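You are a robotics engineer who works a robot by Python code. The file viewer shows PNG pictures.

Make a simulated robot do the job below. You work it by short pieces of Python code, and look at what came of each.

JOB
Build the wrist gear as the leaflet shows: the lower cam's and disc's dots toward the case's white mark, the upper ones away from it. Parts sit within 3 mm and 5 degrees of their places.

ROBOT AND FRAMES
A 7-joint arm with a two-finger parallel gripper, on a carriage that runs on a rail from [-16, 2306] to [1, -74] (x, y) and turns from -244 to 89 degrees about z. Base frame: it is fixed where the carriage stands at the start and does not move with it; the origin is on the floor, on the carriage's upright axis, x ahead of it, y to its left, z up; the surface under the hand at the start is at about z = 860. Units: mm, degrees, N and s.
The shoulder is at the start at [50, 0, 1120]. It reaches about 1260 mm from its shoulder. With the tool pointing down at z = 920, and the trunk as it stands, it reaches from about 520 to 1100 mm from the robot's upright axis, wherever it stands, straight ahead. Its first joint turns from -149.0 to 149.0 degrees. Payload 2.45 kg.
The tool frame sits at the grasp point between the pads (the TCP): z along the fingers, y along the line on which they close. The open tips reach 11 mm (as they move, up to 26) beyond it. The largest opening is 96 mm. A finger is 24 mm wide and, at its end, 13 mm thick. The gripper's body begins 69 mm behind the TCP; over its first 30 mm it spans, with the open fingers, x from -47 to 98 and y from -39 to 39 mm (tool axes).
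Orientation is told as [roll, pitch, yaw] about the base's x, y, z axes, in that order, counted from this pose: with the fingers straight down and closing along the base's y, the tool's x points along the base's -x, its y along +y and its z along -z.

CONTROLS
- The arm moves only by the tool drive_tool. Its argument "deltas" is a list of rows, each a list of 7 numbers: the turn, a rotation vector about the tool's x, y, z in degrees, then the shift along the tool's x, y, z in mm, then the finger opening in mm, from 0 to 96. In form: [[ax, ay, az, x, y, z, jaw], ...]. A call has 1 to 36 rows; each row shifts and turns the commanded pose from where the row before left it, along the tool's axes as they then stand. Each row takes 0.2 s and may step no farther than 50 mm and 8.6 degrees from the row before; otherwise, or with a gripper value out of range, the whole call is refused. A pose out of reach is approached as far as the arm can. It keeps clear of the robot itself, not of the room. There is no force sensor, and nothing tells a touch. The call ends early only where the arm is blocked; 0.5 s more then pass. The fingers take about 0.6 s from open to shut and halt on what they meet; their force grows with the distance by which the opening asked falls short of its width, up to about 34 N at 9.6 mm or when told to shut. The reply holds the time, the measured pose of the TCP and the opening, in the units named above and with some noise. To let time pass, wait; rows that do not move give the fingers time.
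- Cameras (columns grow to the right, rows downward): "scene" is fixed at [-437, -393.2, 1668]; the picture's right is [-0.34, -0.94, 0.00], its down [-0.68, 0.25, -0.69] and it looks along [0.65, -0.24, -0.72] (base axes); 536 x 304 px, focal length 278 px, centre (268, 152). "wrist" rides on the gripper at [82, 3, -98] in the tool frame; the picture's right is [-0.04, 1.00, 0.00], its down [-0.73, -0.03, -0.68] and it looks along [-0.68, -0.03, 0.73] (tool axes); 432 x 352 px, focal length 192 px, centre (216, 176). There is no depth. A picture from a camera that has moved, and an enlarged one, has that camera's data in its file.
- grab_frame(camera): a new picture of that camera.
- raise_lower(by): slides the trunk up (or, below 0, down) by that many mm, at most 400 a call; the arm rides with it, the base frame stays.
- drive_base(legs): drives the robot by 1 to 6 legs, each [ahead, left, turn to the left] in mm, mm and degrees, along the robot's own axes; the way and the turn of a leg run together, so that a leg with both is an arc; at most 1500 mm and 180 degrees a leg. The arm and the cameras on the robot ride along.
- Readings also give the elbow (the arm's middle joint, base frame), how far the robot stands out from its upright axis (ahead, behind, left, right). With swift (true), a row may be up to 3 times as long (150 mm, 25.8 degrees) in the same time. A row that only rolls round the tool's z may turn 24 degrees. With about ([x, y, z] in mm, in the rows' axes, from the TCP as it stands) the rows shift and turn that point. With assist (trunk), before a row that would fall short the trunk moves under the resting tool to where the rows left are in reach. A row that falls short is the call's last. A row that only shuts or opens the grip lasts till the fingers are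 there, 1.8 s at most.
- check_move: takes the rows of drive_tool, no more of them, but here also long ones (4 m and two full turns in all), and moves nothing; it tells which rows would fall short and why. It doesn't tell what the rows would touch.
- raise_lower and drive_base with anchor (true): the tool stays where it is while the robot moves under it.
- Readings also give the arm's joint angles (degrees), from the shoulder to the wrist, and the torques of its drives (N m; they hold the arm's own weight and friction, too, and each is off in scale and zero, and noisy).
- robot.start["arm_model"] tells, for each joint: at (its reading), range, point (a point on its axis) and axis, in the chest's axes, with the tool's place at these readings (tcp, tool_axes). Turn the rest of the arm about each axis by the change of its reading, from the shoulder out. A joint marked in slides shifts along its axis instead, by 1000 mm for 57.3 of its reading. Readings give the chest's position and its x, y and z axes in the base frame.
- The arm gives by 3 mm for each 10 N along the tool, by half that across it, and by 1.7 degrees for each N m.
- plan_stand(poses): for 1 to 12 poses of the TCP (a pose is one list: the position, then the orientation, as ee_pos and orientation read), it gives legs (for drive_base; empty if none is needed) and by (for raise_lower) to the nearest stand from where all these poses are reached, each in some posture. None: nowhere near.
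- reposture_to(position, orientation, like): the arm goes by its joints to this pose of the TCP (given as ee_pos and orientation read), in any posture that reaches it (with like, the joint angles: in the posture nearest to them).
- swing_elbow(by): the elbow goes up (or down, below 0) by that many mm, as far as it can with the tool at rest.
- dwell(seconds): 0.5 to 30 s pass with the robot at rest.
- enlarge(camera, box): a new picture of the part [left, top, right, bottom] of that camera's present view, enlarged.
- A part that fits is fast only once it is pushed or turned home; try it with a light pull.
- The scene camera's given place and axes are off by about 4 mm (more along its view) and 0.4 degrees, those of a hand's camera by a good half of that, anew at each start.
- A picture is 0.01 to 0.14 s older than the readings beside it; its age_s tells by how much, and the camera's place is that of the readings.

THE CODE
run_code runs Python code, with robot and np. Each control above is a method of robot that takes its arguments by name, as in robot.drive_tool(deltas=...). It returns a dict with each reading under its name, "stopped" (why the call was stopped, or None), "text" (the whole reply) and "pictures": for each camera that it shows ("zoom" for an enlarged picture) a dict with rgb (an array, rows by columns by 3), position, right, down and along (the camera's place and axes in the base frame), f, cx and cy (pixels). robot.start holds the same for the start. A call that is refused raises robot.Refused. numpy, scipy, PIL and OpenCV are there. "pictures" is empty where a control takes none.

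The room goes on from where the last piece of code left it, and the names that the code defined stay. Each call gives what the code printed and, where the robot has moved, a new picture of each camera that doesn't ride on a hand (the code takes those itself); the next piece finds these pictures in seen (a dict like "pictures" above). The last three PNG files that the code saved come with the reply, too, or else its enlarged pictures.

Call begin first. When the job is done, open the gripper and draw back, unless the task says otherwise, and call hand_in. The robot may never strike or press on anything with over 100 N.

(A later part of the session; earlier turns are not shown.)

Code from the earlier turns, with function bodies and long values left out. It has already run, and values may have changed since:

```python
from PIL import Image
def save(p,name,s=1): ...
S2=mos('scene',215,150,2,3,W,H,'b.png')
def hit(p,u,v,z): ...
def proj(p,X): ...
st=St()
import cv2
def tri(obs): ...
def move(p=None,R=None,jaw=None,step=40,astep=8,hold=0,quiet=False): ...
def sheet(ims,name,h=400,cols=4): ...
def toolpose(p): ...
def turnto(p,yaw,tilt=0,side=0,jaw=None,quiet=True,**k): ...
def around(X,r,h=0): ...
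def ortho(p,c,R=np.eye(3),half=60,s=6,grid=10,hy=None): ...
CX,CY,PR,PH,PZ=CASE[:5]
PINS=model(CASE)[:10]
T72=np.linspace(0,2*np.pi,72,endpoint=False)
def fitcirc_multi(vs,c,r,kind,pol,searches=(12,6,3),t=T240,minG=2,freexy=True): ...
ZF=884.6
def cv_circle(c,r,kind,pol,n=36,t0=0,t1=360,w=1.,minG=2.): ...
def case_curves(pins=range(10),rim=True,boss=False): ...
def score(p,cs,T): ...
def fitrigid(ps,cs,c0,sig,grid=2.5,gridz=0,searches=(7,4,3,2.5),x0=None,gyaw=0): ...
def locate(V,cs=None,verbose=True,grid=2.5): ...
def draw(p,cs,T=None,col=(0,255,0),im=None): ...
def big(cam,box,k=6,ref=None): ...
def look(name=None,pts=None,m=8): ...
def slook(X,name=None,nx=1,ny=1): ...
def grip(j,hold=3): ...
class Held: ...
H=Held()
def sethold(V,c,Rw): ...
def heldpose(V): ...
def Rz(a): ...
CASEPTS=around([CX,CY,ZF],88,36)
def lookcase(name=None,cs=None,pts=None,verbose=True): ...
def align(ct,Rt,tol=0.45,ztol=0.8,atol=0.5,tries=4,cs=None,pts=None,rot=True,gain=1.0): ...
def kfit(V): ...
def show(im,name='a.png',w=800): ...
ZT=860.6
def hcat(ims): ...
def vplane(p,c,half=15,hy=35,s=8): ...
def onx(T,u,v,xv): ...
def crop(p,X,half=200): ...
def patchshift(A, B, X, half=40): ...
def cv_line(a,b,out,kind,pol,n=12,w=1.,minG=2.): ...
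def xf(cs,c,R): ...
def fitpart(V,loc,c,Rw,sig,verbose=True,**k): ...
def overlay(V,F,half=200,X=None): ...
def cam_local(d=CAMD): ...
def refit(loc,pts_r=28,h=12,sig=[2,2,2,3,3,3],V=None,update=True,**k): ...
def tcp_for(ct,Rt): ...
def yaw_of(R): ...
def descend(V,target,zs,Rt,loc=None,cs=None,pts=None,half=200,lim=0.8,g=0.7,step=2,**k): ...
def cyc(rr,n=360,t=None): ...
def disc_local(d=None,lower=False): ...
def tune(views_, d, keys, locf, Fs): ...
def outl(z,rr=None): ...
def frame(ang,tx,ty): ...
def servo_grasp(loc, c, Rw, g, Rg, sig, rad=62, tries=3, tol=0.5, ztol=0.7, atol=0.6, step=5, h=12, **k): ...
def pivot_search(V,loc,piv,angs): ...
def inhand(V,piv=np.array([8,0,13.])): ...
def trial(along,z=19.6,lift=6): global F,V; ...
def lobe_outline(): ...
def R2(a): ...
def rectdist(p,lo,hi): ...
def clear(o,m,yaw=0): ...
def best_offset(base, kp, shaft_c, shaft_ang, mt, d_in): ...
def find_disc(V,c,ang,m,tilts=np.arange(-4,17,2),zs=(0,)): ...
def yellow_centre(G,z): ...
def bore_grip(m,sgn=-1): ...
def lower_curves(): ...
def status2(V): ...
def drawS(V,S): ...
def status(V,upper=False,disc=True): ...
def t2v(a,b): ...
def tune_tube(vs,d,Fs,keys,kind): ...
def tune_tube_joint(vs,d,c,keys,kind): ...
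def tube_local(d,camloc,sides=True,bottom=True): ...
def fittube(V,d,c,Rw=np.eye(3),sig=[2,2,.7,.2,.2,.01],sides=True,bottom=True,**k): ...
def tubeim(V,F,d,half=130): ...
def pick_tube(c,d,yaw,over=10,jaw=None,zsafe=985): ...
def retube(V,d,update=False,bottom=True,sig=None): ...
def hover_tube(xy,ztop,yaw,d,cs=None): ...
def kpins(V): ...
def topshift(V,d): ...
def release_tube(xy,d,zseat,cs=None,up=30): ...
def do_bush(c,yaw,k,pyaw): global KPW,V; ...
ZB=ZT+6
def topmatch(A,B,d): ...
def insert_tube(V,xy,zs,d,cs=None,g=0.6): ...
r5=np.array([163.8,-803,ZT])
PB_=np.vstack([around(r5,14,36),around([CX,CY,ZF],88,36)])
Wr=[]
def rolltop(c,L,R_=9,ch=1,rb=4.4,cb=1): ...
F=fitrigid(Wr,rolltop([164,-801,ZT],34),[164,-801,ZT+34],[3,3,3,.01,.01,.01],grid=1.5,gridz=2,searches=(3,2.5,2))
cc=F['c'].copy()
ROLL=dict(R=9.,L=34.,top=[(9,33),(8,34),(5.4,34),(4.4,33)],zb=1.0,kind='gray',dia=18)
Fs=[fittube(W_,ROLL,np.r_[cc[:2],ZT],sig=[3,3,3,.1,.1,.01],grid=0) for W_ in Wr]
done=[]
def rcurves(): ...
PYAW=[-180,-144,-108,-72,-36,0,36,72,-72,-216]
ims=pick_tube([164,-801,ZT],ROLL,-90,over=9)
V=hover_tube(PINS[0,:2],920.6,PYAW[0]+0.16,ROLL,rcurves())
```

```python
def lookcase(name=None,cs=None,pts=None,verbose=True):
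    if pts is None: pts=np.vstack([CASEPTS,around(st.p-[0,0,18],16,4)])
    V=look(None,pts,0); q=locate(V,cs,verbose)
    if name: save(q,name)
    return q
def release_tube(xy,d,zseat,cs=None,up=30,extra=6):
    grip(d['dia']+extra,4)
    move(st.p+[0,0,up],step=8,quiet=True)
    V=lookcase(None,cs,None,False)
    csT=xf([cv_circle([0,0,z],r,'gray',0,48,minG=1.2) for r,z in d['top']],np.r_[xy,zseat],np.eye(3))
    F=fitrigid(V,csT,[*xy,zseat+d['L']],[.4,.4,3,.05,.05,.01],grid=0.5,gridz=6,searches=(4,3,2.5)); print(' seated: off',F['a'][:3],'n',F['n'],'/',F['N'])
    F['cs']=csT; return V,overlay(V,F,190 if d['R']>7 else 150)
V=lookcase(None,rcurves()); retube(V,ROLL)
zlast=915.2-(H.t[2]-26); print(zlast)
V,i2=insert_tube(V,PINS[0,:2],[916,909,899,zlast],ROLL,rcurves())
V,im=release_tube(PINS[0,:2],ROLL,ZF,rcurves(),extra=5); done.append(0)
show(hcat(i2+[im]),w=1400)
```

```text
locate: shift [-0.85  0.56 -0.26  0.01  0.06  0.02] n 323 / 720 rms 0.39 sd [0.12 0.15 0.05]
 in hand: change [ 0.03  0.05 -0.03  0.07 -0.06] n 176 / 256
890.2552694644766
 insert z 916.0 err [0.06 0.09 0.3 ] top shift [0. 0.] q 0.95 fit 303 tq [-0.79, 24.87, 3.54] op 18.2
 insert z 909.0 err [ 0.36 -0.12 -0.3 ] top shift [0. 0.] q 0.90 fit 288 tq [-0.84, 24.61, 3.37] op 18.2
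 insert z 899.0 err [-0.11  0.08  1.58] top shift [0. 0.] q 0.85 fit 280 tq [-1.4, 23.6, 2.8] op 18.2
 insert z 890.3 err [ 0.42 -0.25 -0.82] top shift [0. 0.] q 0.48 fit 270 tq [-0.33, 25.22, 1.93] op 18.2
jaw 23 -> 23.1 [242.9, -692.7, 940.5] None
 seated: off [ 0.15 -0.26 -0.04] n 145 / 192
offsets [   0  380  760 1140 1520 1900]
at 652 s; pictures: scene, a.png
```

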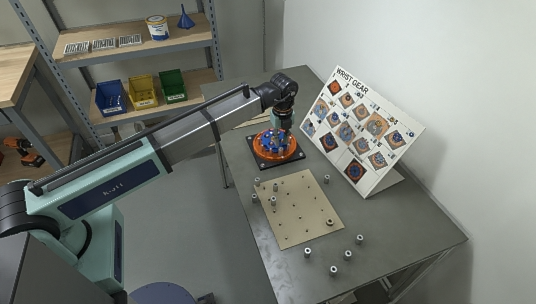

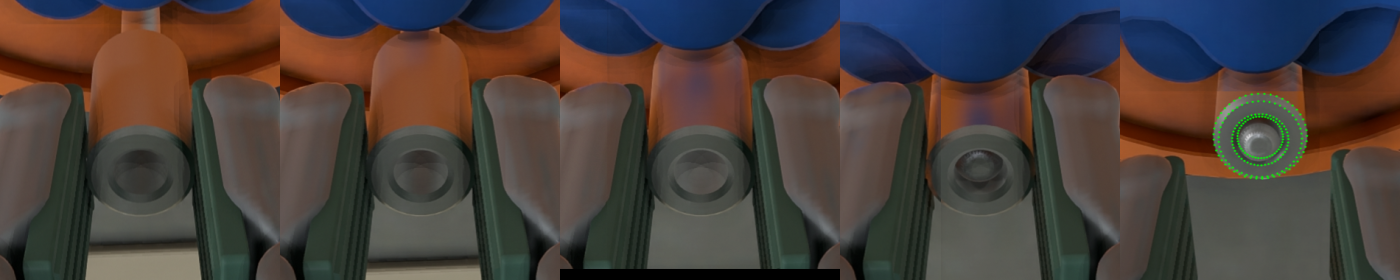

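```python
def do_roller(c,k,yaw=-90):
    global V
    ims=pick_tube(c,ROLL,yaw,over=9)
    V=hover_tube(PINS[k,:2],920.6,PYAW[k]+0.16,ROLL,rcurves()); ims.append(crop(V,[*PINS[k,:2],938],190))
    zlast=915.4-(H.t[2]-26)
    V,i2=insert_tube(V,PINS[k,:2],[916,909,899,zlast],ROLL,rcurves())
    V,im=release_tube(PINS[k,:2],ROLL,ZF,rcurves(),extra=5); done.append(k)
    return ims+[i2[-1],im]
ims=do_roller([77,-803.5,ZT],1)
ims+=do_roller([147.5,-565,ZB],2)
sheet(ims,'a.png',h=240,cols=5)
```

```text
pick: part [  78.34 -803.83  860.35] n 229 / 256 tcp off [-0.09  1.04 17.01]
 pick: part [  77.83 -805.51  860.94] n 229 / 256 tcp off [ 0.02 -0.87 -1.5 ]
 pick: part [  79.92 -804.46  861.47] n 227 / 256 tcp off [-0.86 -0.54 -0.47]
 pick: part [  78.04 -804.65  861.81] n 228 / 256 tcp off [0.73 0.22 0.79]
held at [-0.07 -0.8  51.79] tilt [] axis [-0.  0. -1.]
jaw 22 -> 21.8 [80.0, -804.2, 911.7] None
jaw 10 -> 18.1 [79.9, -804.2, 911.7] None
 in hand: change [-0.17  0.04  0.02  0.11 -0.02] n 204 / 256
held at [-0.04 -0.17 51.77] tilt [] axis [-0.  0. -1.]
 align err [-0.64 -1.38  0.17] ang [ 0.06 -0.15 -0.  ] | fit n 307 rms 0.40 shift [-0.88  1.5   0.  ] tq [-0.38, 26.96, 3.76]
 align err [0.99 0.14 0.01] ang [ 0.06 -0.16 -0.  ] | fit n 302 rms 0.40 shift [ 0.32 -0.33 -0.15] tq [-0.62, 26.62, 3.07]
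 in hand: change [-0.02  0.03 -0.08  0.1  -0.04] n 215 / 256
 align err [ 0.03  0.44 -0.15] ang [ 0.04 -0.15 -0.  ] | fit n 289 rms 0.42 shift [0.04 0.22 1.04] tq [-1.01, 26.09, 3.61]
 insert z 916.0 err [0.45 0.   0.02] top shift [0. 0.] q 0.99 fit 275 tq [-1.1, 26.5, 3.42] op 18.1
 insert z 909.0 err [ 0.3   0.3  -0.19] top shift [0. 0.] q 0.97 fit 257 tq [-1.08, 26.38, 2.21] op 18.1
 insert z 899.0 err [ 0.05 -0.33 -0.17] top shift [0. 0.] q 0.94 fit 241 tq [-0.95, 26.73, 2.15] op 18.1
 insert z 889.6 err [ 0.14 -0.02  0.3 ] top shift [0.12 0.  ] q 0.73 fit 235 tq [-0.13, 26.09, 1.7] op 18.1
jaw 23 -> 23.2 [255.0, -727.4, 941.9] None
 seated: off [ 0.09 -0.04 -0.07] n 135 / 192
 pick: part [ 147.71 -566.97  865.78] n 213 / 256 tcp off [ 1.15 -0.11 15.96]
 pick: part [ 147.18 -565.88  866.57] n 227 / 256 tcp off [0.16 0.33 0.91]
held at [-0.01 -0.34 51.91] tilt [] axis [-0.01  0.   -1.  ]
jaw 22 -> 22.1 [147.9, -566.2, 917.3] None
jaw 10 -> 17.6 [147.9, -566.2, 917.3] None
 in hand: change [-0.08 -0.01 -0.01  0.04 -0.3 ] n 209 / 256
held at [-0.02 -0.08 51.92] tilt [] axis [-0.01 -0.   -1.  ]
 align err [ 0.91 -1.38 -0.05] ang [-0.02 -0.42 -0.  ] | fit n 278 rms 0.42 shift [-0.18  0.08  0.51] tq [-1.01, 26.9, 3.83]
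 align err [ 0.28 -0.09 -0.19] ang [-0.03 -0.44 -0.  ] | fit n 277 rms 0.42 shift [0.   0.06 0.06] tq [-0.56, 27.37, 3.98]
 in hand: change [0.03 0.11 0.1  0.09 0.  ] n 211 / 256
 align err [ 0.37 -0.34  0.31] ang [-0.02 -0.45 -0.  ] | fit n 254 rms 0.40 shift [ 0.23  0.35 -0.86] tq [-0.17, 27.14, 3.78]
 insert z 916.0 err [-0.3  -0.03 -1.32] top shift [0. 0.] q 0.98 fit 237 tq [-0.42, 27.66, 2.42] op 17.6
 insert z 909.0 err [ 0.35 -0.33  0.66] top shift [0. 0.] q 1.00 fit 221 tq [-0.08, 27.17, 2.73] op 17.6
 insert z 899.0 err [ 0.28 -0.42 -0.62] top shift [0. 0.] q 0.97 fit 204 tq [-0.56, 28.07, 2.2] op 17.6
 insert z 889.5 err [ 0.23 -0.43  0.81] top shift [0. 0.] q 0.85 fit 200 tq [-0.38, 27.68, 1.35] op 17.6
jaw 23 -> 23.1 [285.8, -749.6, 942.2] None
 seated: off [ 0.22 -0.22 -0.02] n 140 / 192
at 710 s; pictures: scene, a.png
```

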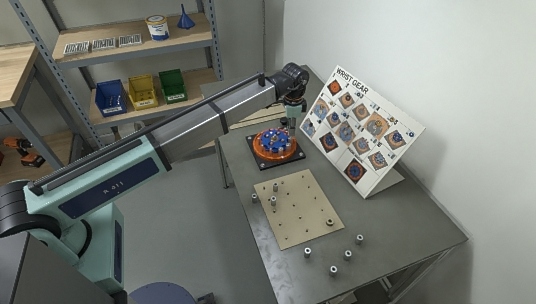

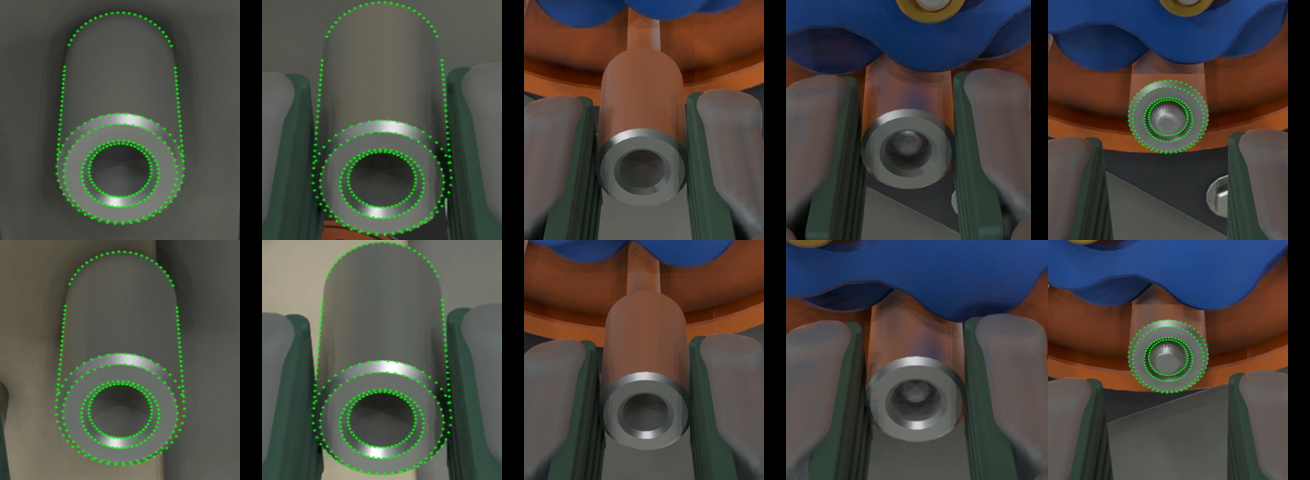

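```python
RXY={}
def rcurves():
    cs=case_curves([i for i in range(10) if i not in done])
    for i in done:
        for r_,z_ in ((8,34),(5.4,34)): cs.append(cv_circle([*RXY.get(i,PINS[i,:2]),ZF+z_],r_,'gray',-1 if r_==8 else 0,20,w=0.25 if i in RXY else 0.05,minG=1.5))
    return cs
def rollerfit(vs,i):
    csT=xf([cv_circle([0,0,z],r,'gray',0,48,minG=1.2) for r,z in ROLL['top']],np.r_[PINS[i,:2],ZF],np.eye(3))
    return fitrigid(vs,csT,[*PINS[i,:2],ZF+34],[.6,.6,3 if isinstance(vs,list) else .05,.05,.05,.01],grid=1,searches=(3,2.5))
ims=do_roller([104.5,-617,ZB],3)
ims+=do_roller([52,-590,ZB],4)
sheet(ims,'a.png',h=240,cols=5)
turnto([CX,CY-10,995],-90,jaw=96)
V=lookcase(None,rcurves()); S=status2(V); show(V,'b.png',700)
for i in done: F=rollerfit(V,i); RXY[i]=F['c'][:2]; print(i,F['a'][:2],F['n'])
```

```text
pick: part [ 104.06 -617.59  866.78] n 228 / 256 tcp off [ 1.77 -0.7  15.27]
 pick: part [ 104.32 -617.27  867.1 ] n 226 / 256 tcp off [ 0.6  -0.55 -0.4 ]
held at [ 0.38 -0.7  50.6 ] tilt [] axis [ 0.  0. -1.]
jaw 22 -> 22.0 [105.1, -617.7, 915.3] None
jaw 10 -> 18.1 [105.1, -617.7, 915.4] None
 in hand: change [-0.08  0.01 -0.08  0.15 -0.25] n 204 / 256
held at [ 0.39 -0.08 50.68] tilt [] axis [ 0. -0. -1.]
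 align err [ 3.22 -2.09 -1.41] ang [ 0.03 -0.41 -0.  ] | fit n 315 rms 0.44 shift [ 0.41  0.82 -0.23] tq [-0.75, 28.17, 3.41]
 align err [-0.24  0.17  0.4 ] ang [ 0.1  -0.45 -0.  ] | fit n 310 rms 0.41 shift [ 1.64 -1.04  1.17] tq [-0.4, 27.7, 4.26]
 in hand: change [-0.02  0.15  0.12  0.12 -0.01] n 202 / 256
 align err [-0.15  0.09  1.08] ang [ 0.11 -0.44 -0.  ] | fit n 282 rms 0.44 shift [0.78 0.57 0.28] tq [-1.1, 28.6, 3.75]
 insert z 916.0 err [-0.44 -0.22  0.05] top shift [0. 0.] q 1.00 fit 271 tq [1.35, 28.08, 2.61] op 18.1
 insert z 909.0 err [-0.4  -0.02 -0.56] top shift [0. 0.] q 1.00 fit 261 tq [-0.26, 27.89, 3.17] op 18.1
 insert z 899.0 err [-0.28 -0.19 -0.3 ] top shift [0. 0.] q 1.00 fit 244 tq [-0.82, 28.47, 2.87] op 18.1
 insert z 890.7 err [-0.23 -0.21  0.57] top shift [0. 0.] q 0.93 fit 247 tq [-0.15, 28.39, 1.48] op 18.1
jaw 23 -> 23.1 [325.1, -750.1, 941.2] None
 seated: off [-0.14 -0.12  0.06] n 131 / 192
 pick: part [  52.9  -590.02  866.38] n 229 / 256 tcp off [ 2.09 -0.9  14.73]
 pick: part [  53.12 -590.98  866.3 ] n 226 / 256 tcp off [-0.27 -0.12  0.5 ]
held at [ 0.21 -0.04 51.5 ] tilt [] axis [-0.    0.01 -1.  ]
jaw 22 -> 22.1 [52.1, -591.1, 917.6] None
jaw 10 -> 17.5 [52.0, -591.1, 917.6] None
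 in hand: change [-0.19 -0.   -0.01  0.11 -0.24] n 206 / 256
held at [ 0.2  -0.19 51.51] tilt [] axis [-0.  0. -1.]
 align err [ 1.62 -1.91  0.4 ] ang [-0.03 -0.43 -0.  ] | fit n 315 rms 0.44 shift [-0.17  1.59  0.27] tq [-0.08, 27.6, 4.18]
 align err [-0.19 -0.28  0.  ] ang [ 0.2   0.06 -0.  ] | fit n 309 rms 0.44 shift [-0.02  0.18  0.  ] tq [-1.14, 26.87, 3.0]
 in hand: change [-0.11  0.09  0.14  0.03  0.04] n 200 / 256
 align err [-1.11  0.03 -0.21] ang [ 0.2   0.02 -0.  ] | fit n 293 rms 0.45 shift [-0.68 -0.11  0.26] tq [0.46, 27.46, 3.17]
 align err [ 1.15  0.25 -0.41] ang [ 0.26  0.04 -0.  ] | fit n 277 rms 0.46 shift [-0.06 -0.73  1.09] tq [0.04, 27.69, 3.12]
 align err [ 0.14  0.58 -0.55] ang [ 0.17  0.02 -0.  ] | fit n 288 rms 0.46 shift [ 1.64  0.72 -0.67] tq [-1.43, 27.21, 4.18]
 align err [-0.15 -0.39 -0.78] ang [ 0.22  0.05 -0.  ] | fit n 294 rms 0.50 shift [ 0.3   0.18 -0.03] tq [0.03, 27.46, 2.77]
 insert z 916.0 err [-0.1  -0.47  0.27] top shift [0. 0.] q 0.96 fit 274 tq [-0.22, 28.28, 2.96] op 17.5
 insert z 909.0 err [0.49 0.03 0.49] top shift [0. 0.] q 0.94 fit 258 tq [-0.31, 27.57, 2.61] op 17.5
 insert z 899.0 err [ 0.44 -0.19  0.03] top shift [0. 0.] q 0.83 fit 240 tq [-1.88, 27.32, 3.88] op 17.5
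 insert z 889.9 err [-0.19 -0.02  0.3 ] top shift [0. 0.] q 0.42 fit 227 tq [0.16, 27.96, 2.05] op 17.5
jaw 23 -> 23.1 [355.4, -728.3, 940.7] None
 seated: off [-0.21 -0.03 -0.07] n 147 / 192
locate: shift [ 0.16 -0.16  0.48  0.    0.    0.05] n 548 / 780 rms 0.45 sd [0.11 0.1  0.05]
carrier [ 0.19 -0.08 -0.04  0.14  0.04 -0.05] 104
cam [ 0.16 -0.32  0.11 -0.11  0.03  1.43] 187
disc [ 0.49  0.23  0.22  0.06 -0.03 -0.02] 821
lower disc [ 0.17 -0.26 -0.02  0.03 -0.   -0.28] 176 / 264
0 [ 0.16 -0.19] 138
1 [0.12 0.01] 142
2 [ 0.22 -0.17] 144
3 [-0.11 -0.09] 143
4 [-0.23  0.03] 138
at 770 s; pictures: scene, a.png, b.png
```

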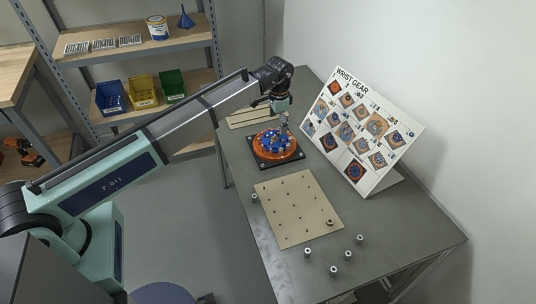

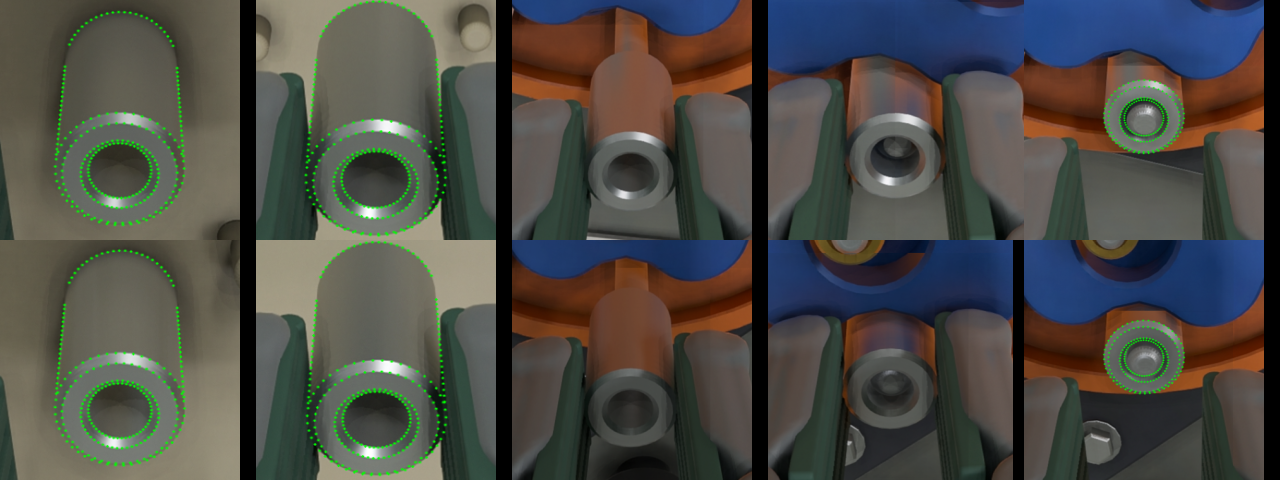

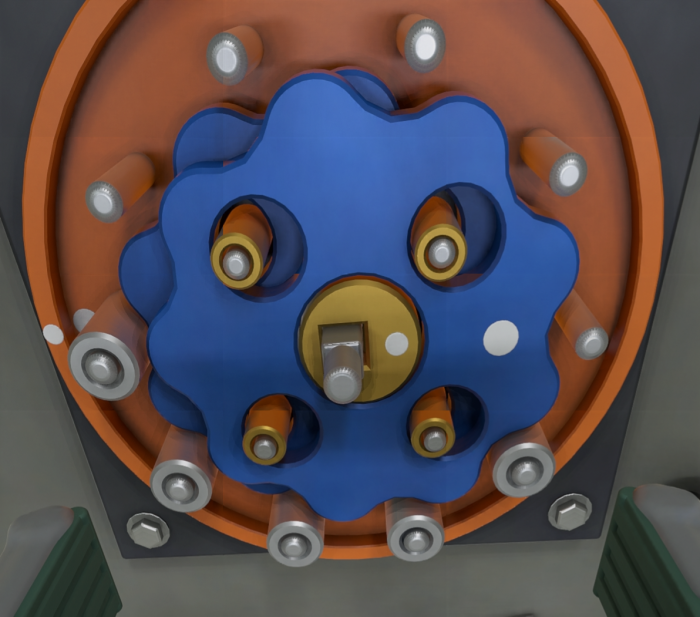

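```python
ref=[((363,207),(104.3,-617.3,900.6)),((674,159),(78.5,-804.6,894.6)),((326,501),(-54.6,-535.8,888.6)),((705,381),(-75.5,-733.2,927))]
D=[np.array(X)-hit(S2,*uv,X[2]) for uv,X in ref]; print(np.array(D))
dd=np.mean(D[2:],0)
RO={n:np.r_[(hit(S2,*uv,894.6)+dd)[:2],ZT] for n,uv in dict(r7=(870,524),r8=(556,603),r9=(800,620),r10=(712,714)).items()}; print(RO)
ims=do_roller([87.5,-532.5,ZT],5)
ims+=do_roller(RO['r8'],6)
sheet(ims,'a.png',h=240,cols=5)
```

```text
[[ 4.83 -1.87  0.  ]
 [ 4.7  -1.49  0.  ]
 [ 3.93 -0.9   0.  ]
 [ 5.56 -1.61  0.  ]]
{'r7': array([-160.52, -784.71,  860.6 ]), 'r8': array([-144.02, -620.56,  860.6 ]), 'r9': array([-191.28, -726.15,  860.6 ]), 'r10': array([-216.02, -664.89,  860.6 ])}
 pick: part [  89.24 -534.36  859.45] n 223 / 256 tcp off [ 1.85  0.9  15.37]
 pick: part [  89.78 -535.39  860.6 ] n 230 / 256 tcp off [-1.39  0.7   0.74]
 pick: part [  89.6  -535.19  860.22] n 230 / 256 tcp off [-0.17  0.3   0.53]
held at [-0.12 -0.12 51.53] tilt [] axis [-0.    0.01 -1.  ]
jaw 22 -> 21.6 [88.4, -536.9, 912.2] None
jaw 10 -> 17.4 [88.4, -536.9, 912.2] None
 in hand: change [-0.3  -0.05 -0.11  0.09 -0.03] n 200 / 256
held at [-0.17 -0.3  51.64] tilt [] axis [-0.    0.01 -1.  ]
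 align err [ 2.29 -0.95 -0.17] ang [-0.43  0.13 -0.  ] | fit n 342 rms 0.34 shift [ 0.35 -0.89 -0.86] tq [-0.51, 26.23, 3.63]
 align err [ 0.39 -0.3  -0.33] ang [-0.42  0.13 -0.  ] | fit n 347 rms 0.40 shift [-0.85 -1.13  0.51] tq [-0.27, 25.86, 3.89]
 in hand: change [-0.07  0.02 -0.05  0.04  0.16] n 178 / 256
 align err [-0.19  0.91 -0.59] ang [-0.42  0.14 -0.  ] | fit n 317 rms 0.37 shift [ 0.02 -1.51  0.66] tq [-0.62, 26.23, 3.64]
 align err [ 0.42 -0.46  0.07] ang [-0.43  0.12 -0.  ] | fit n 325 rms 0.38 shift [-0.05 -1.09  0.23] tq [-0.52, 26.04, 3.87]
 align err [-0.51 -0.16 -0.12] ang [-0.43  0.11 -0.  ] | fit n 319 rms 0.35 shift [0.19 0.31 0.22] tq [-0.66, 26.05, 3.38]
 insert z 916.0 err [-0.29 -0.18  0.93] top shift [0. 0.] q 0.97 fit 312 tq [-0.38, 26.9, 1.82] op 17.4
 insert z 909.0 err [-0.33 -0.14 -0.09] top shift [0. 0.] q 0.92 fit 291 tq [-0.17, 26.75, 2.27] op 17.4
 insert z 899.0 err [-0.2  -0.53 -0.08] top shift [0. 0.] q 0.87 fit 267 tq [-0.06, 26.59, 2.35] op 17.4
 insert z 889.8 err [-0.35 -0.31 -0.29] top shift [-2.94  2.94] q 0.38 fit 258 tq [-0.44, 26.5, 0.78] op 17.4
offsets [   0  380  760 1140 1520]
Traceback (most recent call last):
  File "code95", line 6, in <module>
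    ims=do_roller([87.5,-532.5,ZT],5)
  File "code93", line 7, in do_roller
    V,i2=insert_tube(V,PINS[k,:2],[916,909,899,zlast],ROLL,rcurves())
         ~~~~~~~~~~~^^^^^^^^^^^^^^^^^^^^^^^^^^^^^^^^^^^^^^^^^^^^^^^^^
  File "code88", line 13, in insert_tube
    if np.hypot(*s)>0.9 or c[2]-zt>2.2 or q<0.4: show(hcat(ims)); st.V=V; raise RuntimeError('check the insertion')
                                                                          ^^^^^^^^^^^^^^^^^^^^^^^^^^^^^^^^^^^^^^^^^
RuntimeError: check the insertion
at 799 s; pictures: scene, a.png
```

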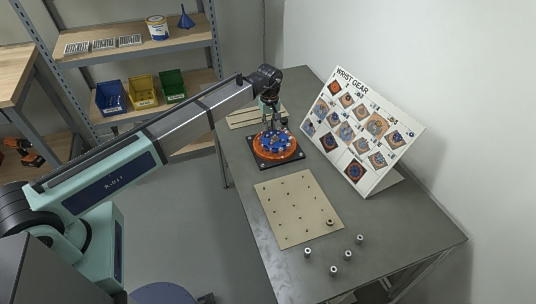

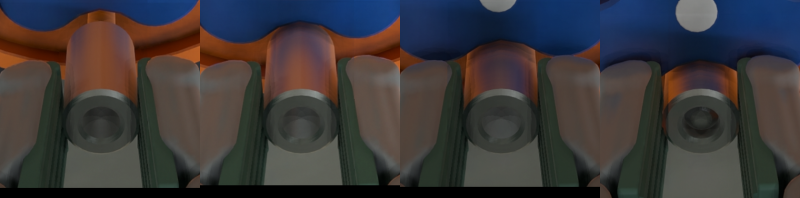

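```python
V,im=release_tube(PINS[5,:2],ROLL,ZF,rcurves(),extra=5); done.append(5)
def insert_tube(V,xy,zs,d,cs=None,g=0.6):
    ims=[]
    for zt in zs:
        c,_=heldpose(V); move(st.p+[g*(xy[0]-c[0]),g*(xy[1]-c[1]),zt-c[2]],step=2,quiet=True); Vp=V
        V=lookcase(None,cs,None,False); c,_=heldpose(V); s,q=topmatch(Vp,V,d)
        print(' insert z %.1f'%zt,'err',c-[*xy,zt],'top shift',s,'q %.2f'%q,'fit',V['fit']['n'],'tq',V['tq'][:3],'op',V['op']); ims.append(crop(V,c+[0,0,d['L']*.7],150 if d['R']<7 else 190))
        bad=(np.hypot(*s)>0.9 or q<0.4) if zt!=zs[-1] else (np.hypot(*s)>0.9 and q>0.6)
        if bad or c[2]-zt>2.2: show(hcat(ims)); st.V=V; raise RuntimeError('check the insertion')
    return V,ims
ims=do_roller(RO['r8'],6)
ims+=do_roller(RO['r7'],7)
sheet(ims+[im],'a.png',h=220,cols=5)
```

```text
jaw 23 -> 23.1 [365.1, -691.1, 941.1] None
 seated: off [-0.26 -0.26 -0.1 ] n 152 / 192
 pick: part [-146.3  -621.15  860.2 ] n 228 / 256 tcp off [ 1.87  0.5  17.06]
 pick: part [-143.76 -621.82  859.21] n 221 / 256 tcp off [-0.55  0.35 -0.02]
held at [-0.27  0.52 50.98] tilt [] axis [-0.  0. -1.]
jaw 22 -> 21.9 [-145.3, -620.3, 911.6] None
jaw 10 -> 17.9 [-145.3, -620.3, 911.6] None
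 in hand: change [-0.08 -0.11 -0.21  0.21 -0.16] n 194 / 256
held at [-0.38 -0.08 51.2 ] tilt [] axis [-0.01 -0.   -1.  ]
 align err [ 2.28 -0.84  0.44] ang [-0.2   0.15 -0.  ] | fit n 328 rms 0.43 shift [-0.23  0.27  0.34] tq [-0.31, 24.89, 2.94]
 align err [-0.56  0.21  0.25] ang [-0.21  0.16 -0.  ] | fit n 329 rms 0.41 shift [-0.72  0.09  1.3 ] tq [-0.43, 25.89, 4.59]
 in hand: change [-0.06 -0.05  0.03 -0.07  0.07] n 196 / 256
 align err [ 0.4  -0.2   0.31] ang [-0.21  0.15 -0.  ] | fit n 306 rms 0.43 shift [ 0.44 -0.4   0.85] tq [0.12, 25.23, 3.53]
 insert z 916.0 err [-0.31 -0.12 -0.6 ] top shift [0. 0.] q 1.00 fit 291 tq [-1.09, 25.81, 2.66] op 17.9
 insert z 909.0 err [-0.3  -0.02  0.26] top shift [0. 0.] q 0.97 fit 281 tq [-0.25, 25.17, 4.2] op 17.9
 insert z 899.0 err [0.04 0.44 0.26] top shift [0. 0.] q 0.99 fit 259 tq [-0.17, 25.14, 1.88] op 17.9
 insert z 890.2 err [ 0.17  0.42 -0.1 ] top shift [0. 0.] q 0.83 fit 263 tq [-0.81, 24.98, 1.64] op 17.9
jaw 23 -> 23.3 [354.7, -654.2, 940.8] None
 seated: off [-0.14 -0.1  -0.18] n 146 / 192
 pick: part [-161.44 -785.32  860.16] n 226 / 256 tcp off [-0.39  0.38 15.66]
 pick: part [-160.59 -784.89  859.53] n 225 / 256 tcp off [0.34 0.07 0.36]
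held at [-0.19 -0.34 51.36] tilt [] axis [ 0.  0. -1.]
jaw 22 -> 21.9 [-159.7, -785.6, 912.6] None
jaw 10 -> 18.0 [-159.8, -785.5, 912.7] None
 in hand: change [-0.26  0.29 -0.17  0.14  0.23] n 199 / 256
held at [ 0.1  -0.26 51.53] tilt [] axis [-0.  0. -1.]
 align err [0.29 0.4  0.62] ang [-0.05 -0.46 -0.  ] | fit n 308 rms 0.46 shift [-0.86  0.15 -0.51] tq [-0.15, 24.68, 3.6]
 in hand: change [-0.02 -0.07  0.04 -0.03 -0.  ] n 198 / 256
 align err [0.25 0.41 0.03] ang [-0.04 -0.44 -0.  ] | fit n 282 rms 0.47 shift [ 0.83  0.34 -0.33] tq [-0.48, 24.5, 4.01]
 insert z 916.0 err [ 0.5  -0.04 -0.45] top shift [0. 0.] q 1.00 fit 276 tq [-0.71, 24.23, 3.13] op 18.0
 insert z 909.0 err [ 0.5  -0.1   0.28] top shift [0. 0.] q 1.00 fit 259 tq [-1.42, 24.47, 3.67] op 18.0
 insert z 899.0 err [-0.19  0.03  0.14] top shift [0. 0.] q 1.00 fit 250 tq [0.46, 23.71, 1.87] op 18.0
 insert z 889.9 err [-0.13  0.08 -0.17] top shift [0. 0.] q 0.87 fit 244 tq [0.6, 24.08, 1.35] op 18.0
jaw 23 -> 23.1 [322.0, -632.1, 941.6] None
 seated: off [-0.33  0.14 -0.03] n 131 / 192
at 864 s; pictures: scene, a.png
```

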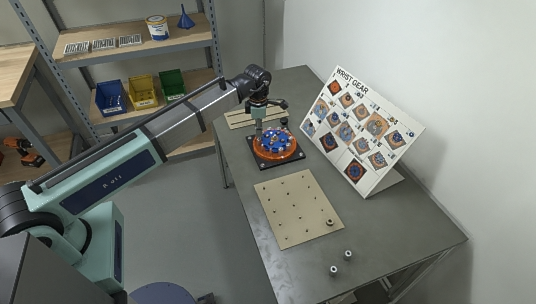

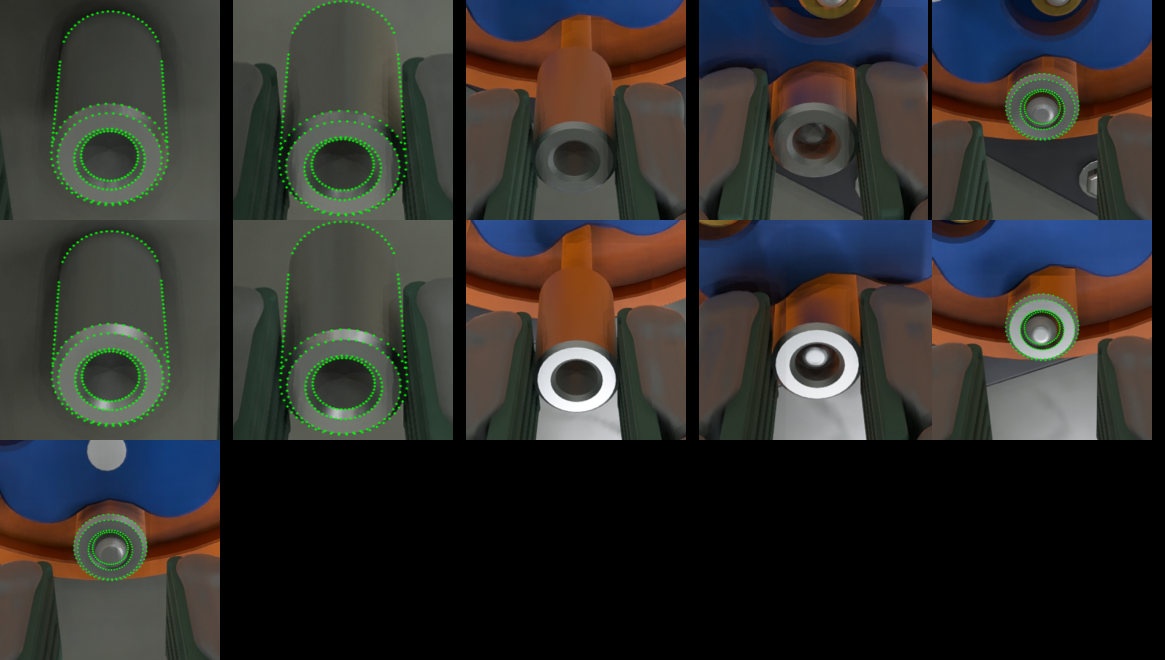

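```python
ims=do_roller(RO['r9'],8)
ims+=do_roller(RO['r10'],9)
sheet(ims,'a.png',h=220,cols=5)
move([st.p[0],st.p[1],995],quiet=True)
turnto([CX,CY-10,995],-90,jaw=96)
V=lookcase(None,rcurves()); S=status2(V); show(V,'b.png',800)
for i in done: F=rollerfit(V,i); RXY[i]=F['c'][:2]; print(i,F['a'][:2],F['n'])
```

```text
pick: part [-190.96 -726.55  860.82] n 224 / 256 tcp off [-0.05  1.93 15.97]
 pick: part [-191.89 -726.94  860.88] n 222 / 256 tcp off [-0.72  0.02 -0.2 ]
held at [ 0.23  0.8  50.8 ] tilt [] axis [-0. -0. -1.]
jaw 22 -> 21.9 [-192.0, -727.6, 912.1] None
jaw 10 -> 18.2 [-192.0, -727.6, 912.2] None
 in hand: change [ 0.28 -0.03 -0.07  0.13 -0.77] n 205 / 256
held at [ 0.2   0.28 50.88] tilt [] axis [-0.01 -0.01 -1.  ]
 align err [0.69 0.7  0.06] ang [ 0.59 -1.03 -0.  ] | fit n 351 rms 0.55 shift [-0.29 -0.99  0.07] tq [-0.85, 23.62, 3.98]
 align err [ 0.93  0.   -0.11] ang [ 0.22 -0.2  -0.  ] | fit n 332 rms 0.53 shift [-0.76  0.84  0.14] tq [-0.3, 23.8, 4.06]
 in hand: change [-0.05  0.13  0.09  0.12  0.07] n 208 / 256
 align err [-0.74  0.77  1.58] ang [ 0.26 -0.16 -0.  ] | fit n 344 rms 0.54 shift [0.82 0.76 0.58] tq [-0.44, 23.26, 3.41]
 align err [-0.09 -0.56 -0.62] ang [ 0.23 -0.15 -0.  ] | fit n 350 rms 0.54 shift [ 0.04 -0.4  -1.08] tq [0.12, 23.95, 4.01]
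 align err [ 0.17  0.41 -0.84] ang [ 0.24 -0.19 -0.  ] | fit n 347 rms 0.55 shift [-2.35 -0.11 -0.66] tq [-0.64, 22.94, 3.2]
 insert z 916.0 err [ 0.13 -0.78 -1.09] top shift [0. 0.] q 0.99 fit 356 tq [-0.26, 24.21, 3.05] op 18.2
 insert z 909.0 err [-0.12 -0.05  0.06] top shift [0. 0.] q 1.00 fit 357 tq [-0.22, 23.18, 2.51] op 18.2
 insert z 899.0 err [ 0.18 -0.37  0.65] top shift [0. 0.] q 0.99 fit 341 tq [-0.53, 23.67, 2.71] op 18.2
 insert z 890.5 err [ 0.02  0.13 -0.1 ] top shift [0. 0.] q 0.91 fit 332 tq [-0.18, 23.0, 1.19] op 18.2
jaw 23 -> 23.5 [284.9, -631.8, 941.6] None
 seated: off [-0.22 -0.04  0.06] n 150 / 192
 pick: part [-215.97 -664.11  859.69] n 223 / 256 tcp off [ 0.3   2.17 16.14]
 pick: part [-215.41 -664.41  860.41] n 226 / 256 tcp off [ 0.32 -0.31 -0.5 ]
held at [ 0.34 -0.72 50.5 ] tilt [] axis [-0.    0.01 -1.  ]
jaw 22 -> 21.9 [-215.9, -665.0, 911.3] None
jaw 10 -> 17.7 [-215.9, -665.0, 911.3] None
 in hand: change [-0.25 -0.05 -0.11  0.1  -0.22] n 207 / 256
held at [ 0.3  -0.25 50.6 ] tilt [] axis [-0.  0. -1.]
 align err [-1.08  1.38  0.24] ang [ 0.23 -0.54 -0.  ] | fit n 312 rms 0.43 shift [-0.22  0.26  0.52] tq [-1.53, 24.84, 4.22]
 align err [ 0.48 -0.23  0.07] ang [ 0.21 -0.52 -0.  ] | fit n 303 rms 0.41 shift [ 0.15 -0.79  0.5 ] tq [-0.61, 23.8, 4.1]
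 in hand: change [ 0.05 -0.04  0.07 -0.04 -0.03] n 187 / 256
 align err [-0.28  0.35 -0.41] ang [ 0.2  -0.54 -0.  ] | fit n 282 rms 0.44 shift [ 0.13  0.49 -0.55] tq [-0.05, 23.96, 3.56]
 insert z 916.0 err [ 0.43 -0.1   0.94] top shift [0. 0.] q 0.99 fit 273 tq [-1.8, 24.34, 3.7] op 17.7
 insert z 909.0 err [ 0.42  0.37 -0.42] top shift [0. 0.] q 0.97 fit 251 tq [0.06, 23.88, 2.71] op 17.7
 insert z 899.0 err [-0.16  0.47 -0.58] top shift [0. 0.] q 0.97 fit 237 tq [-1.19, 23.72, 2.66] op 17.7
 insert z 890.8 err [-0.15 -0.1   0.61] top shift [0. 0.] q 0.84 fit 236 tq [-0.2, 24.44, 2.31] op 17.7
jaw 23 -> 23.0 [253.7, -655.1, 941.8] None
 seated: off [-0.31 -0.23 -0.02] n 143 / 192
locate: shift [-0.33 -0.21 -0.34  0.01  0.    0.03] n 506 / 840 rms 0.40 sd [0.25 0.22 0.09]
carrier [ 0.2  -0.04 -0.04  0.15 -0.09 -0.01] 101
cam [ 0.17 -0.27  0.06 -0.08 -0.03  1.29] 180
disc [-0.25  0.18  0.23  0.04 -0.03 -0.01] 839
lower disc [ 0.18 -0.25 -0.    0.01  0.   -0.26] 154 / 264
0 [ 0.17 -0.17] 135
1 [0.13 0.02] 137
2 [ 0.23 -0.16] 152
3 [-0.1  -0.07] 150
4 [-0.22  0.08] 138
5 [-0.33 -0.19] 132
6 [-0.26 -0.11] 155
7 [-0.34  0.19] 168
8 [-0.28  0.33] 170
9 [-0.3  -0.24] 139
at 934 s; pictures: scene, a.png, b.png
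```

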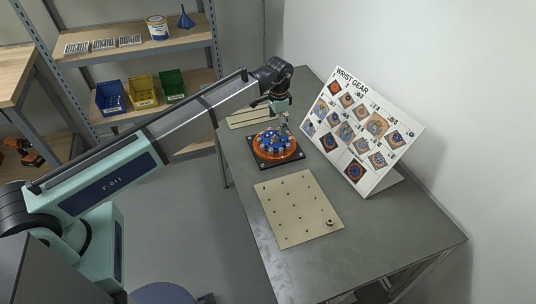

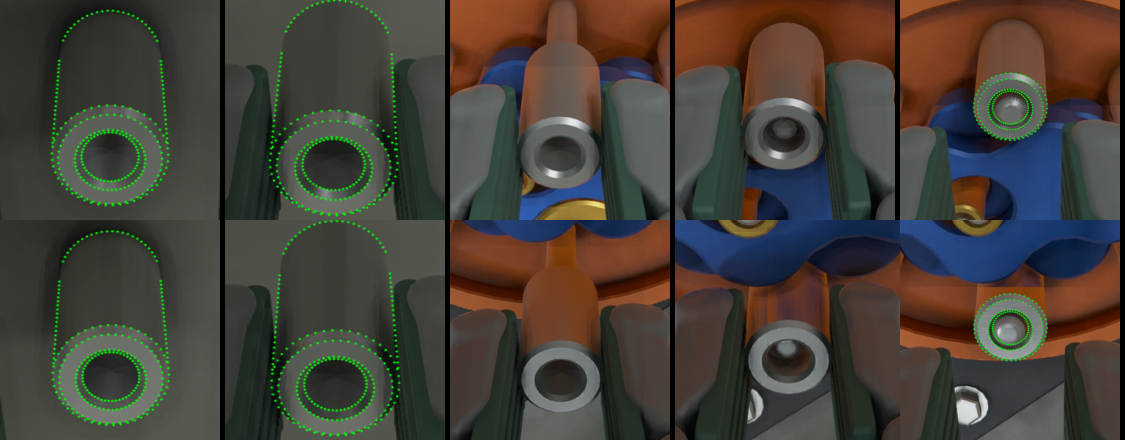

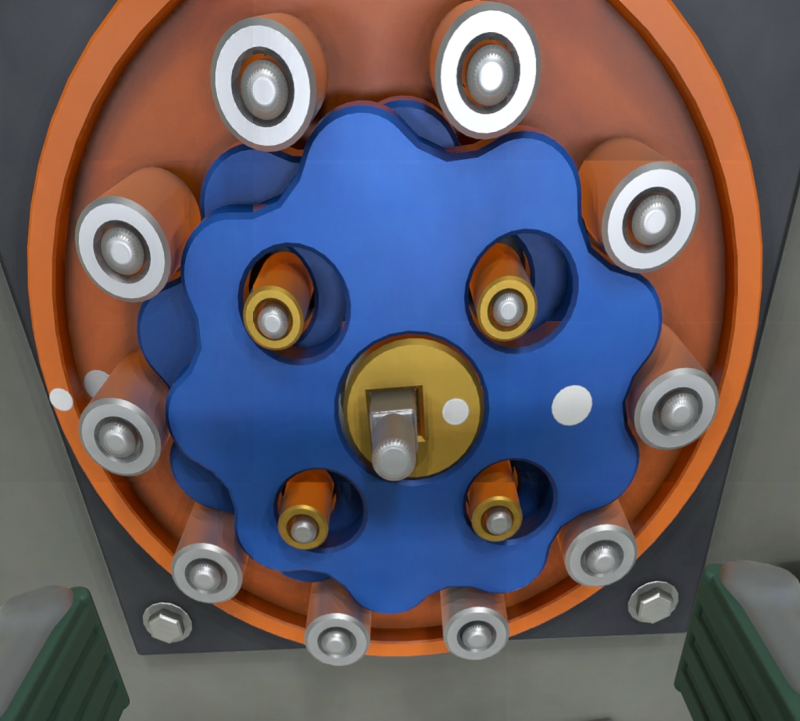

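```python
kn=np.array([433.5,-785,ZT])
PB_=np.vstack([around(kn,24,28),around([CX,CY,ZF],88,55)])
Wk=[]
for p_,yw in (([385,-730,985],-90),([380,-750,985],-10),([400,-770,985],-180)):
    turnto(p_,yw,jaw=96); V=look(None,PB_,2); Wk.append(locate(V,rcurves()))
def bright(im,g=0.6): return (255*(im/255.)**g).astype(np.uint8)
Image.fromarray(bright(hcat([crop(W_,kn+[0,0,14],170) for W_ in Wk]))).save('a.png')
Sx=slook(kn+[0,0,12]); u,v=proj(Sx,kn+[0,0,12]).astype(int); Image.fromarray(bright(cv2.resize(Sx['rgb'][v-50:v+50,u-60:u+60],None,fx=5,fy=5,interpolation=cv2.INTER_CUBIC))).save('b.png')
print('shaft tip',fitcirc_multi(Wk+[V_ for V_ in (lookcase(None,rcurves()),)],[CX-0.8,CY,936.6],3.3,'gray',0,(6,3,2.5),T72,minG=1.5))
```

```text
locate: shift [-1.37 -1.18 -0.43  0.01  0.04  0.1 ] n 411 / 840 rms 0.37 sd [0.14 0.15 0.13]
locate: shift [ 0.22  0.13 -0.44 -0.    0.01  0.04] n 292 / 840 rms 0.36 sd [0.2  0.25 0.13]
locate: shift [-0.68 -0.58 -0.16  0.02  0.01  0.06] n 450 / 840 rms 0.48 sd [0.15 0.25 0.2 ]
offsets [  0 308 648 988]
locate: shift [-0.74 -0.66 -0.14  0.01  0.    0.06] n 451 / 840 rms 0.48 sd [0.15 0.25 0.2 ]
shaft tip (array([ 304.31, -690.59,  936.49,    3.32]), 137, 153)
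at 944 s; pictures: scene, a.png, b.png
```

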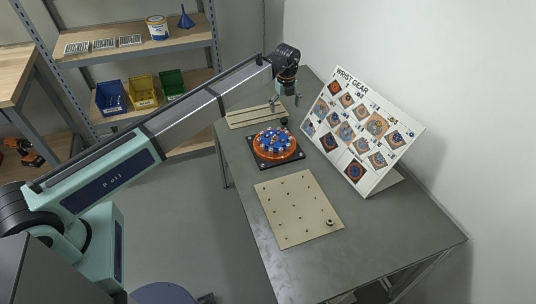

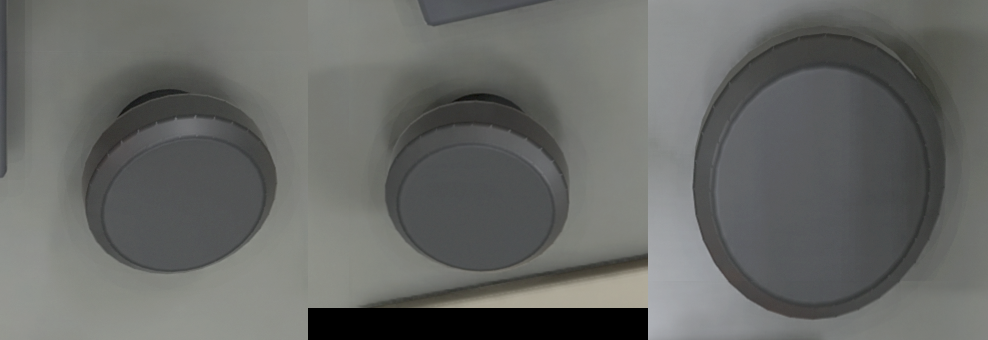

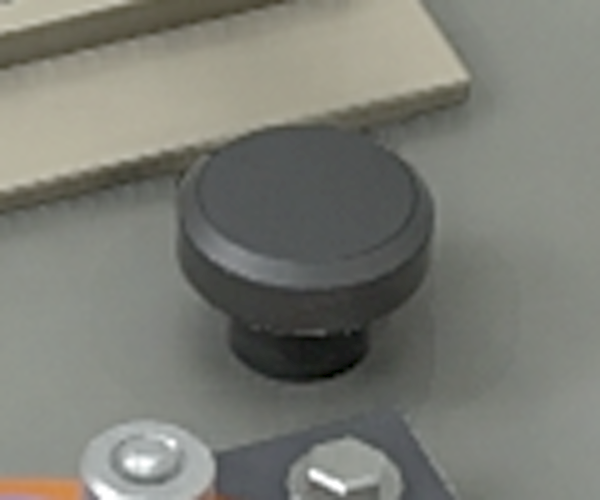

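```python
offs=[(proj(W_,kn+[0,0,14]).astype(int)-170).clip(0) for W_ in Wk]
X,e=tri([(Wk[0],offs[0][0]+183,offs[0][1]+204),(Wk[1],offs[1][0]+477-308,offs[1][1]+206),(Wk[2],offs[2][0]+821-648,offs[2][1]+187)]); print(X,e)
best=[]
for z in np.arange(-7,2.1,.5):
    for r_ in np.arange(14,22,.25):
        best.append((sum(score(W_,[cv_circle([X[0],X[1],X[2]+z],r_,'gray',0,90,minG=0.8)],lambda P:P) for W_ in Wk),z,r_))
best.sort(reverse=True); print(np.array(best[:14]))
print(fitcirc_multi(Wk,X,16.5,'gray',0,(5,3,2),T72,minG=0.6))
print(fitcirc_multi(Wk,X-[0,0,3],19.5,'gray',0,(5,3,2),T72,minG=0.6))
Rv=vplane(Sx,X); show(bright(ortho(Sx,[X[0],X[1],875],Rv,30,12,5,30)),'a.png')
```

```text
[ 433.95 -784.77  886.89] [np.float64(0.14124543414166746), np.float64(0.12730933748943526), np.float64(0.05082207817943582)]
[[258.96  -1.5   18.75]
 [257.99  -1.    18.75]
 [256.84  -1.5   19.  ]
 [255.09  -1.    19.  ]
 [254.71  -2.    18.75]
 [254.12  -0.5   19.  ]
 [251.47  -0.5   18.75]
 [249.97  -1.    18.5 ]
 [249.49  -2.    19.  ]
 [246.2   -0.5   18.5 ]
 [245.34  -1.    19.25]
 [244.57   0.    18.75]
 [244.46  -1.5   19.25]
 [242.35  -1.5   18.5 ]]
(array([ 433.97, -784.9 ,  888.1 ,   16.23]), 144, 149)
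(array([ 433.63, -784.54,  885.31,   18.97]), 168, 177)
at 944 s; pictures: a.png
```

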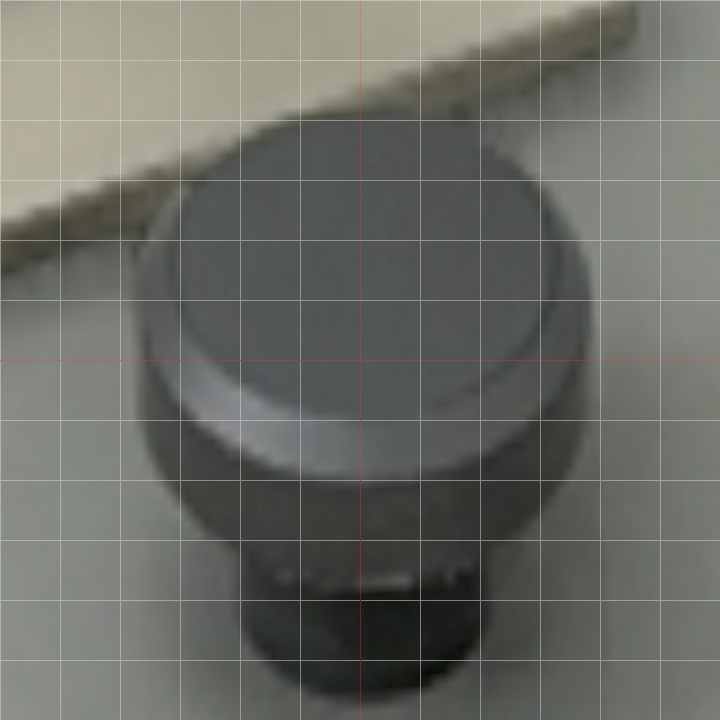

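```python
KN=dict(rt=16.2,zt=27.6,R=19.,z1=24.8,z0=17.,rn=10.5,zn=0.5)
def knob_local(d,camloc):
    a0=np.degrees(np.arctan2(camloc[1],camloc[0]))
    return [cv_circle([0,0,d['zt']],d['rt'],'gray',+0,72,minG=0.6),cv_circle([0,0,d['z1']],d['R'],'gray',0,72,minG=0.6),cv_circle([0,0,d['z0']],d['R'],'gray',0,30,a0-60,a0+60,minG=0.6),cv_circle([0,0,d['zn']],d['rn'],'gray',+1,16,a0-35,a0+35,minG=0.6)]
kc=np.array([433.8,-784.7,ZT])
for key,rng,idx in (('z0',np.arange(13,21,.25),2),('zn',np.arange(-3,4,.25),3)):
    sc_=[sum(score(W_,xf([knob_local(dict(KN,**{key:v}),W_['position']-kc)[idx]],kc,np.eye(3)),lambda P:P) for W_ in Wk[:2]) for v in rng]
    KN[key]=float(rng[int(np.argmax(sc_))]); print(key,KN[key],np.round(sc_,0))
def fitknob(V,c,Rw=np.eye(3),sig=[2,2,.7,.2,.2,.01],**k):
    k.setdefault('searches',(4,3,2.5)); return fitpart(V,knob_local(KN,Rw.T@(V['position']-c)),c,Rw,sig,**k)
for W_ in Wk: fitknob(W_,kc,sig=[3,3,3,.1,.1,.01],grid=1)
move([st.p[0],st.p[1],985],quiet=True); turnto([kc[0],kc[1],975],-90,jaw=52)
move([kc[0],kc[1],ZT+44.5+22],step=12,quiet=True)
V=look(None,around(kc,24,30),3); F=fitknob(V,kc,grid=3,gridz=1); tp,tR=toolpose(V); e=F['c']+[0,0,44.5]-tp; print(e)
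ims=[bright(overlay(V,F,220,F['c']+[0,0,20]))]
move(st.p+e,step=5,quiet=True,hold=1)
V=look(None,around(kc,28,30),3); F=fitknob(V,np.r_[F['c'][:2],ZT],grid=2,gridz=1); tp,tR=toolpose(V); e=F['c']+[0,0,44.5]-tp; print(e)
ims.append(bright(overlay(V,F,250,F['c']+[0,0,20]))); show(hcat(ims),w=1000)
```

```text
z0 17.5 [52. 51. 51. 51. 50. 50. 50. 49. 48. 43. 40. 43. 47. 49. 50. 53. 55. 55. 55. 53. 44. 46. 49. 49. 45. 40. 35. 30. 27. 24. 22. 20.]
zn -0.75 [ 29.  30.  31.  31.  32.  32.  32.  32.  32.  32.  32.  32.  32.  31.  27.  18.   3. -17. -29. -31. -31. -30. -27. -24. -20. -15. -11.  -4.]
part [ 433.9  -785.13  860.  ] ang 0.00 axis tilt [-0.    0.03] n 119 / 190 rms 0.55 sd [0.11 0.26 0.38 0.09 0.1  0.01]
part [ 434.34 -784.92  860.03] ang 0.00 axis tilt [0. 0.] n 116 / 190 rms 0.45 sd [0.25 0.11 0.37 0.1  0.09 0.01]
part [ 433.5  -784.53  860.07] ang 0.00 axis tilt [ 0.   -0.02] n 146 / 190 rms 0.50 sd [0.06 0.05 0.25 0.1  0.09 0.01]
part [ 433.81 -783.61  860.35] ang 0.00 axis tilt [ 0.01 -0.  ] n 144 / 190 rms 0.62 sd [0.08 0.14 0.19 0.17 0.18 0.01]
[  0.33   0.53 -23.18]
part [ 435.43 -784.21  861.42] ang -0.00 axis tilt [ 0.02 -0.  ] n 135 / 190 rms 0.60 sd [0.08 0.12 0.15 0.13 0.17 0.01]
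[0.32 0.55 1.57]
offsets [  0 432 928]
at 951 s; pictures: scene, a.png
```

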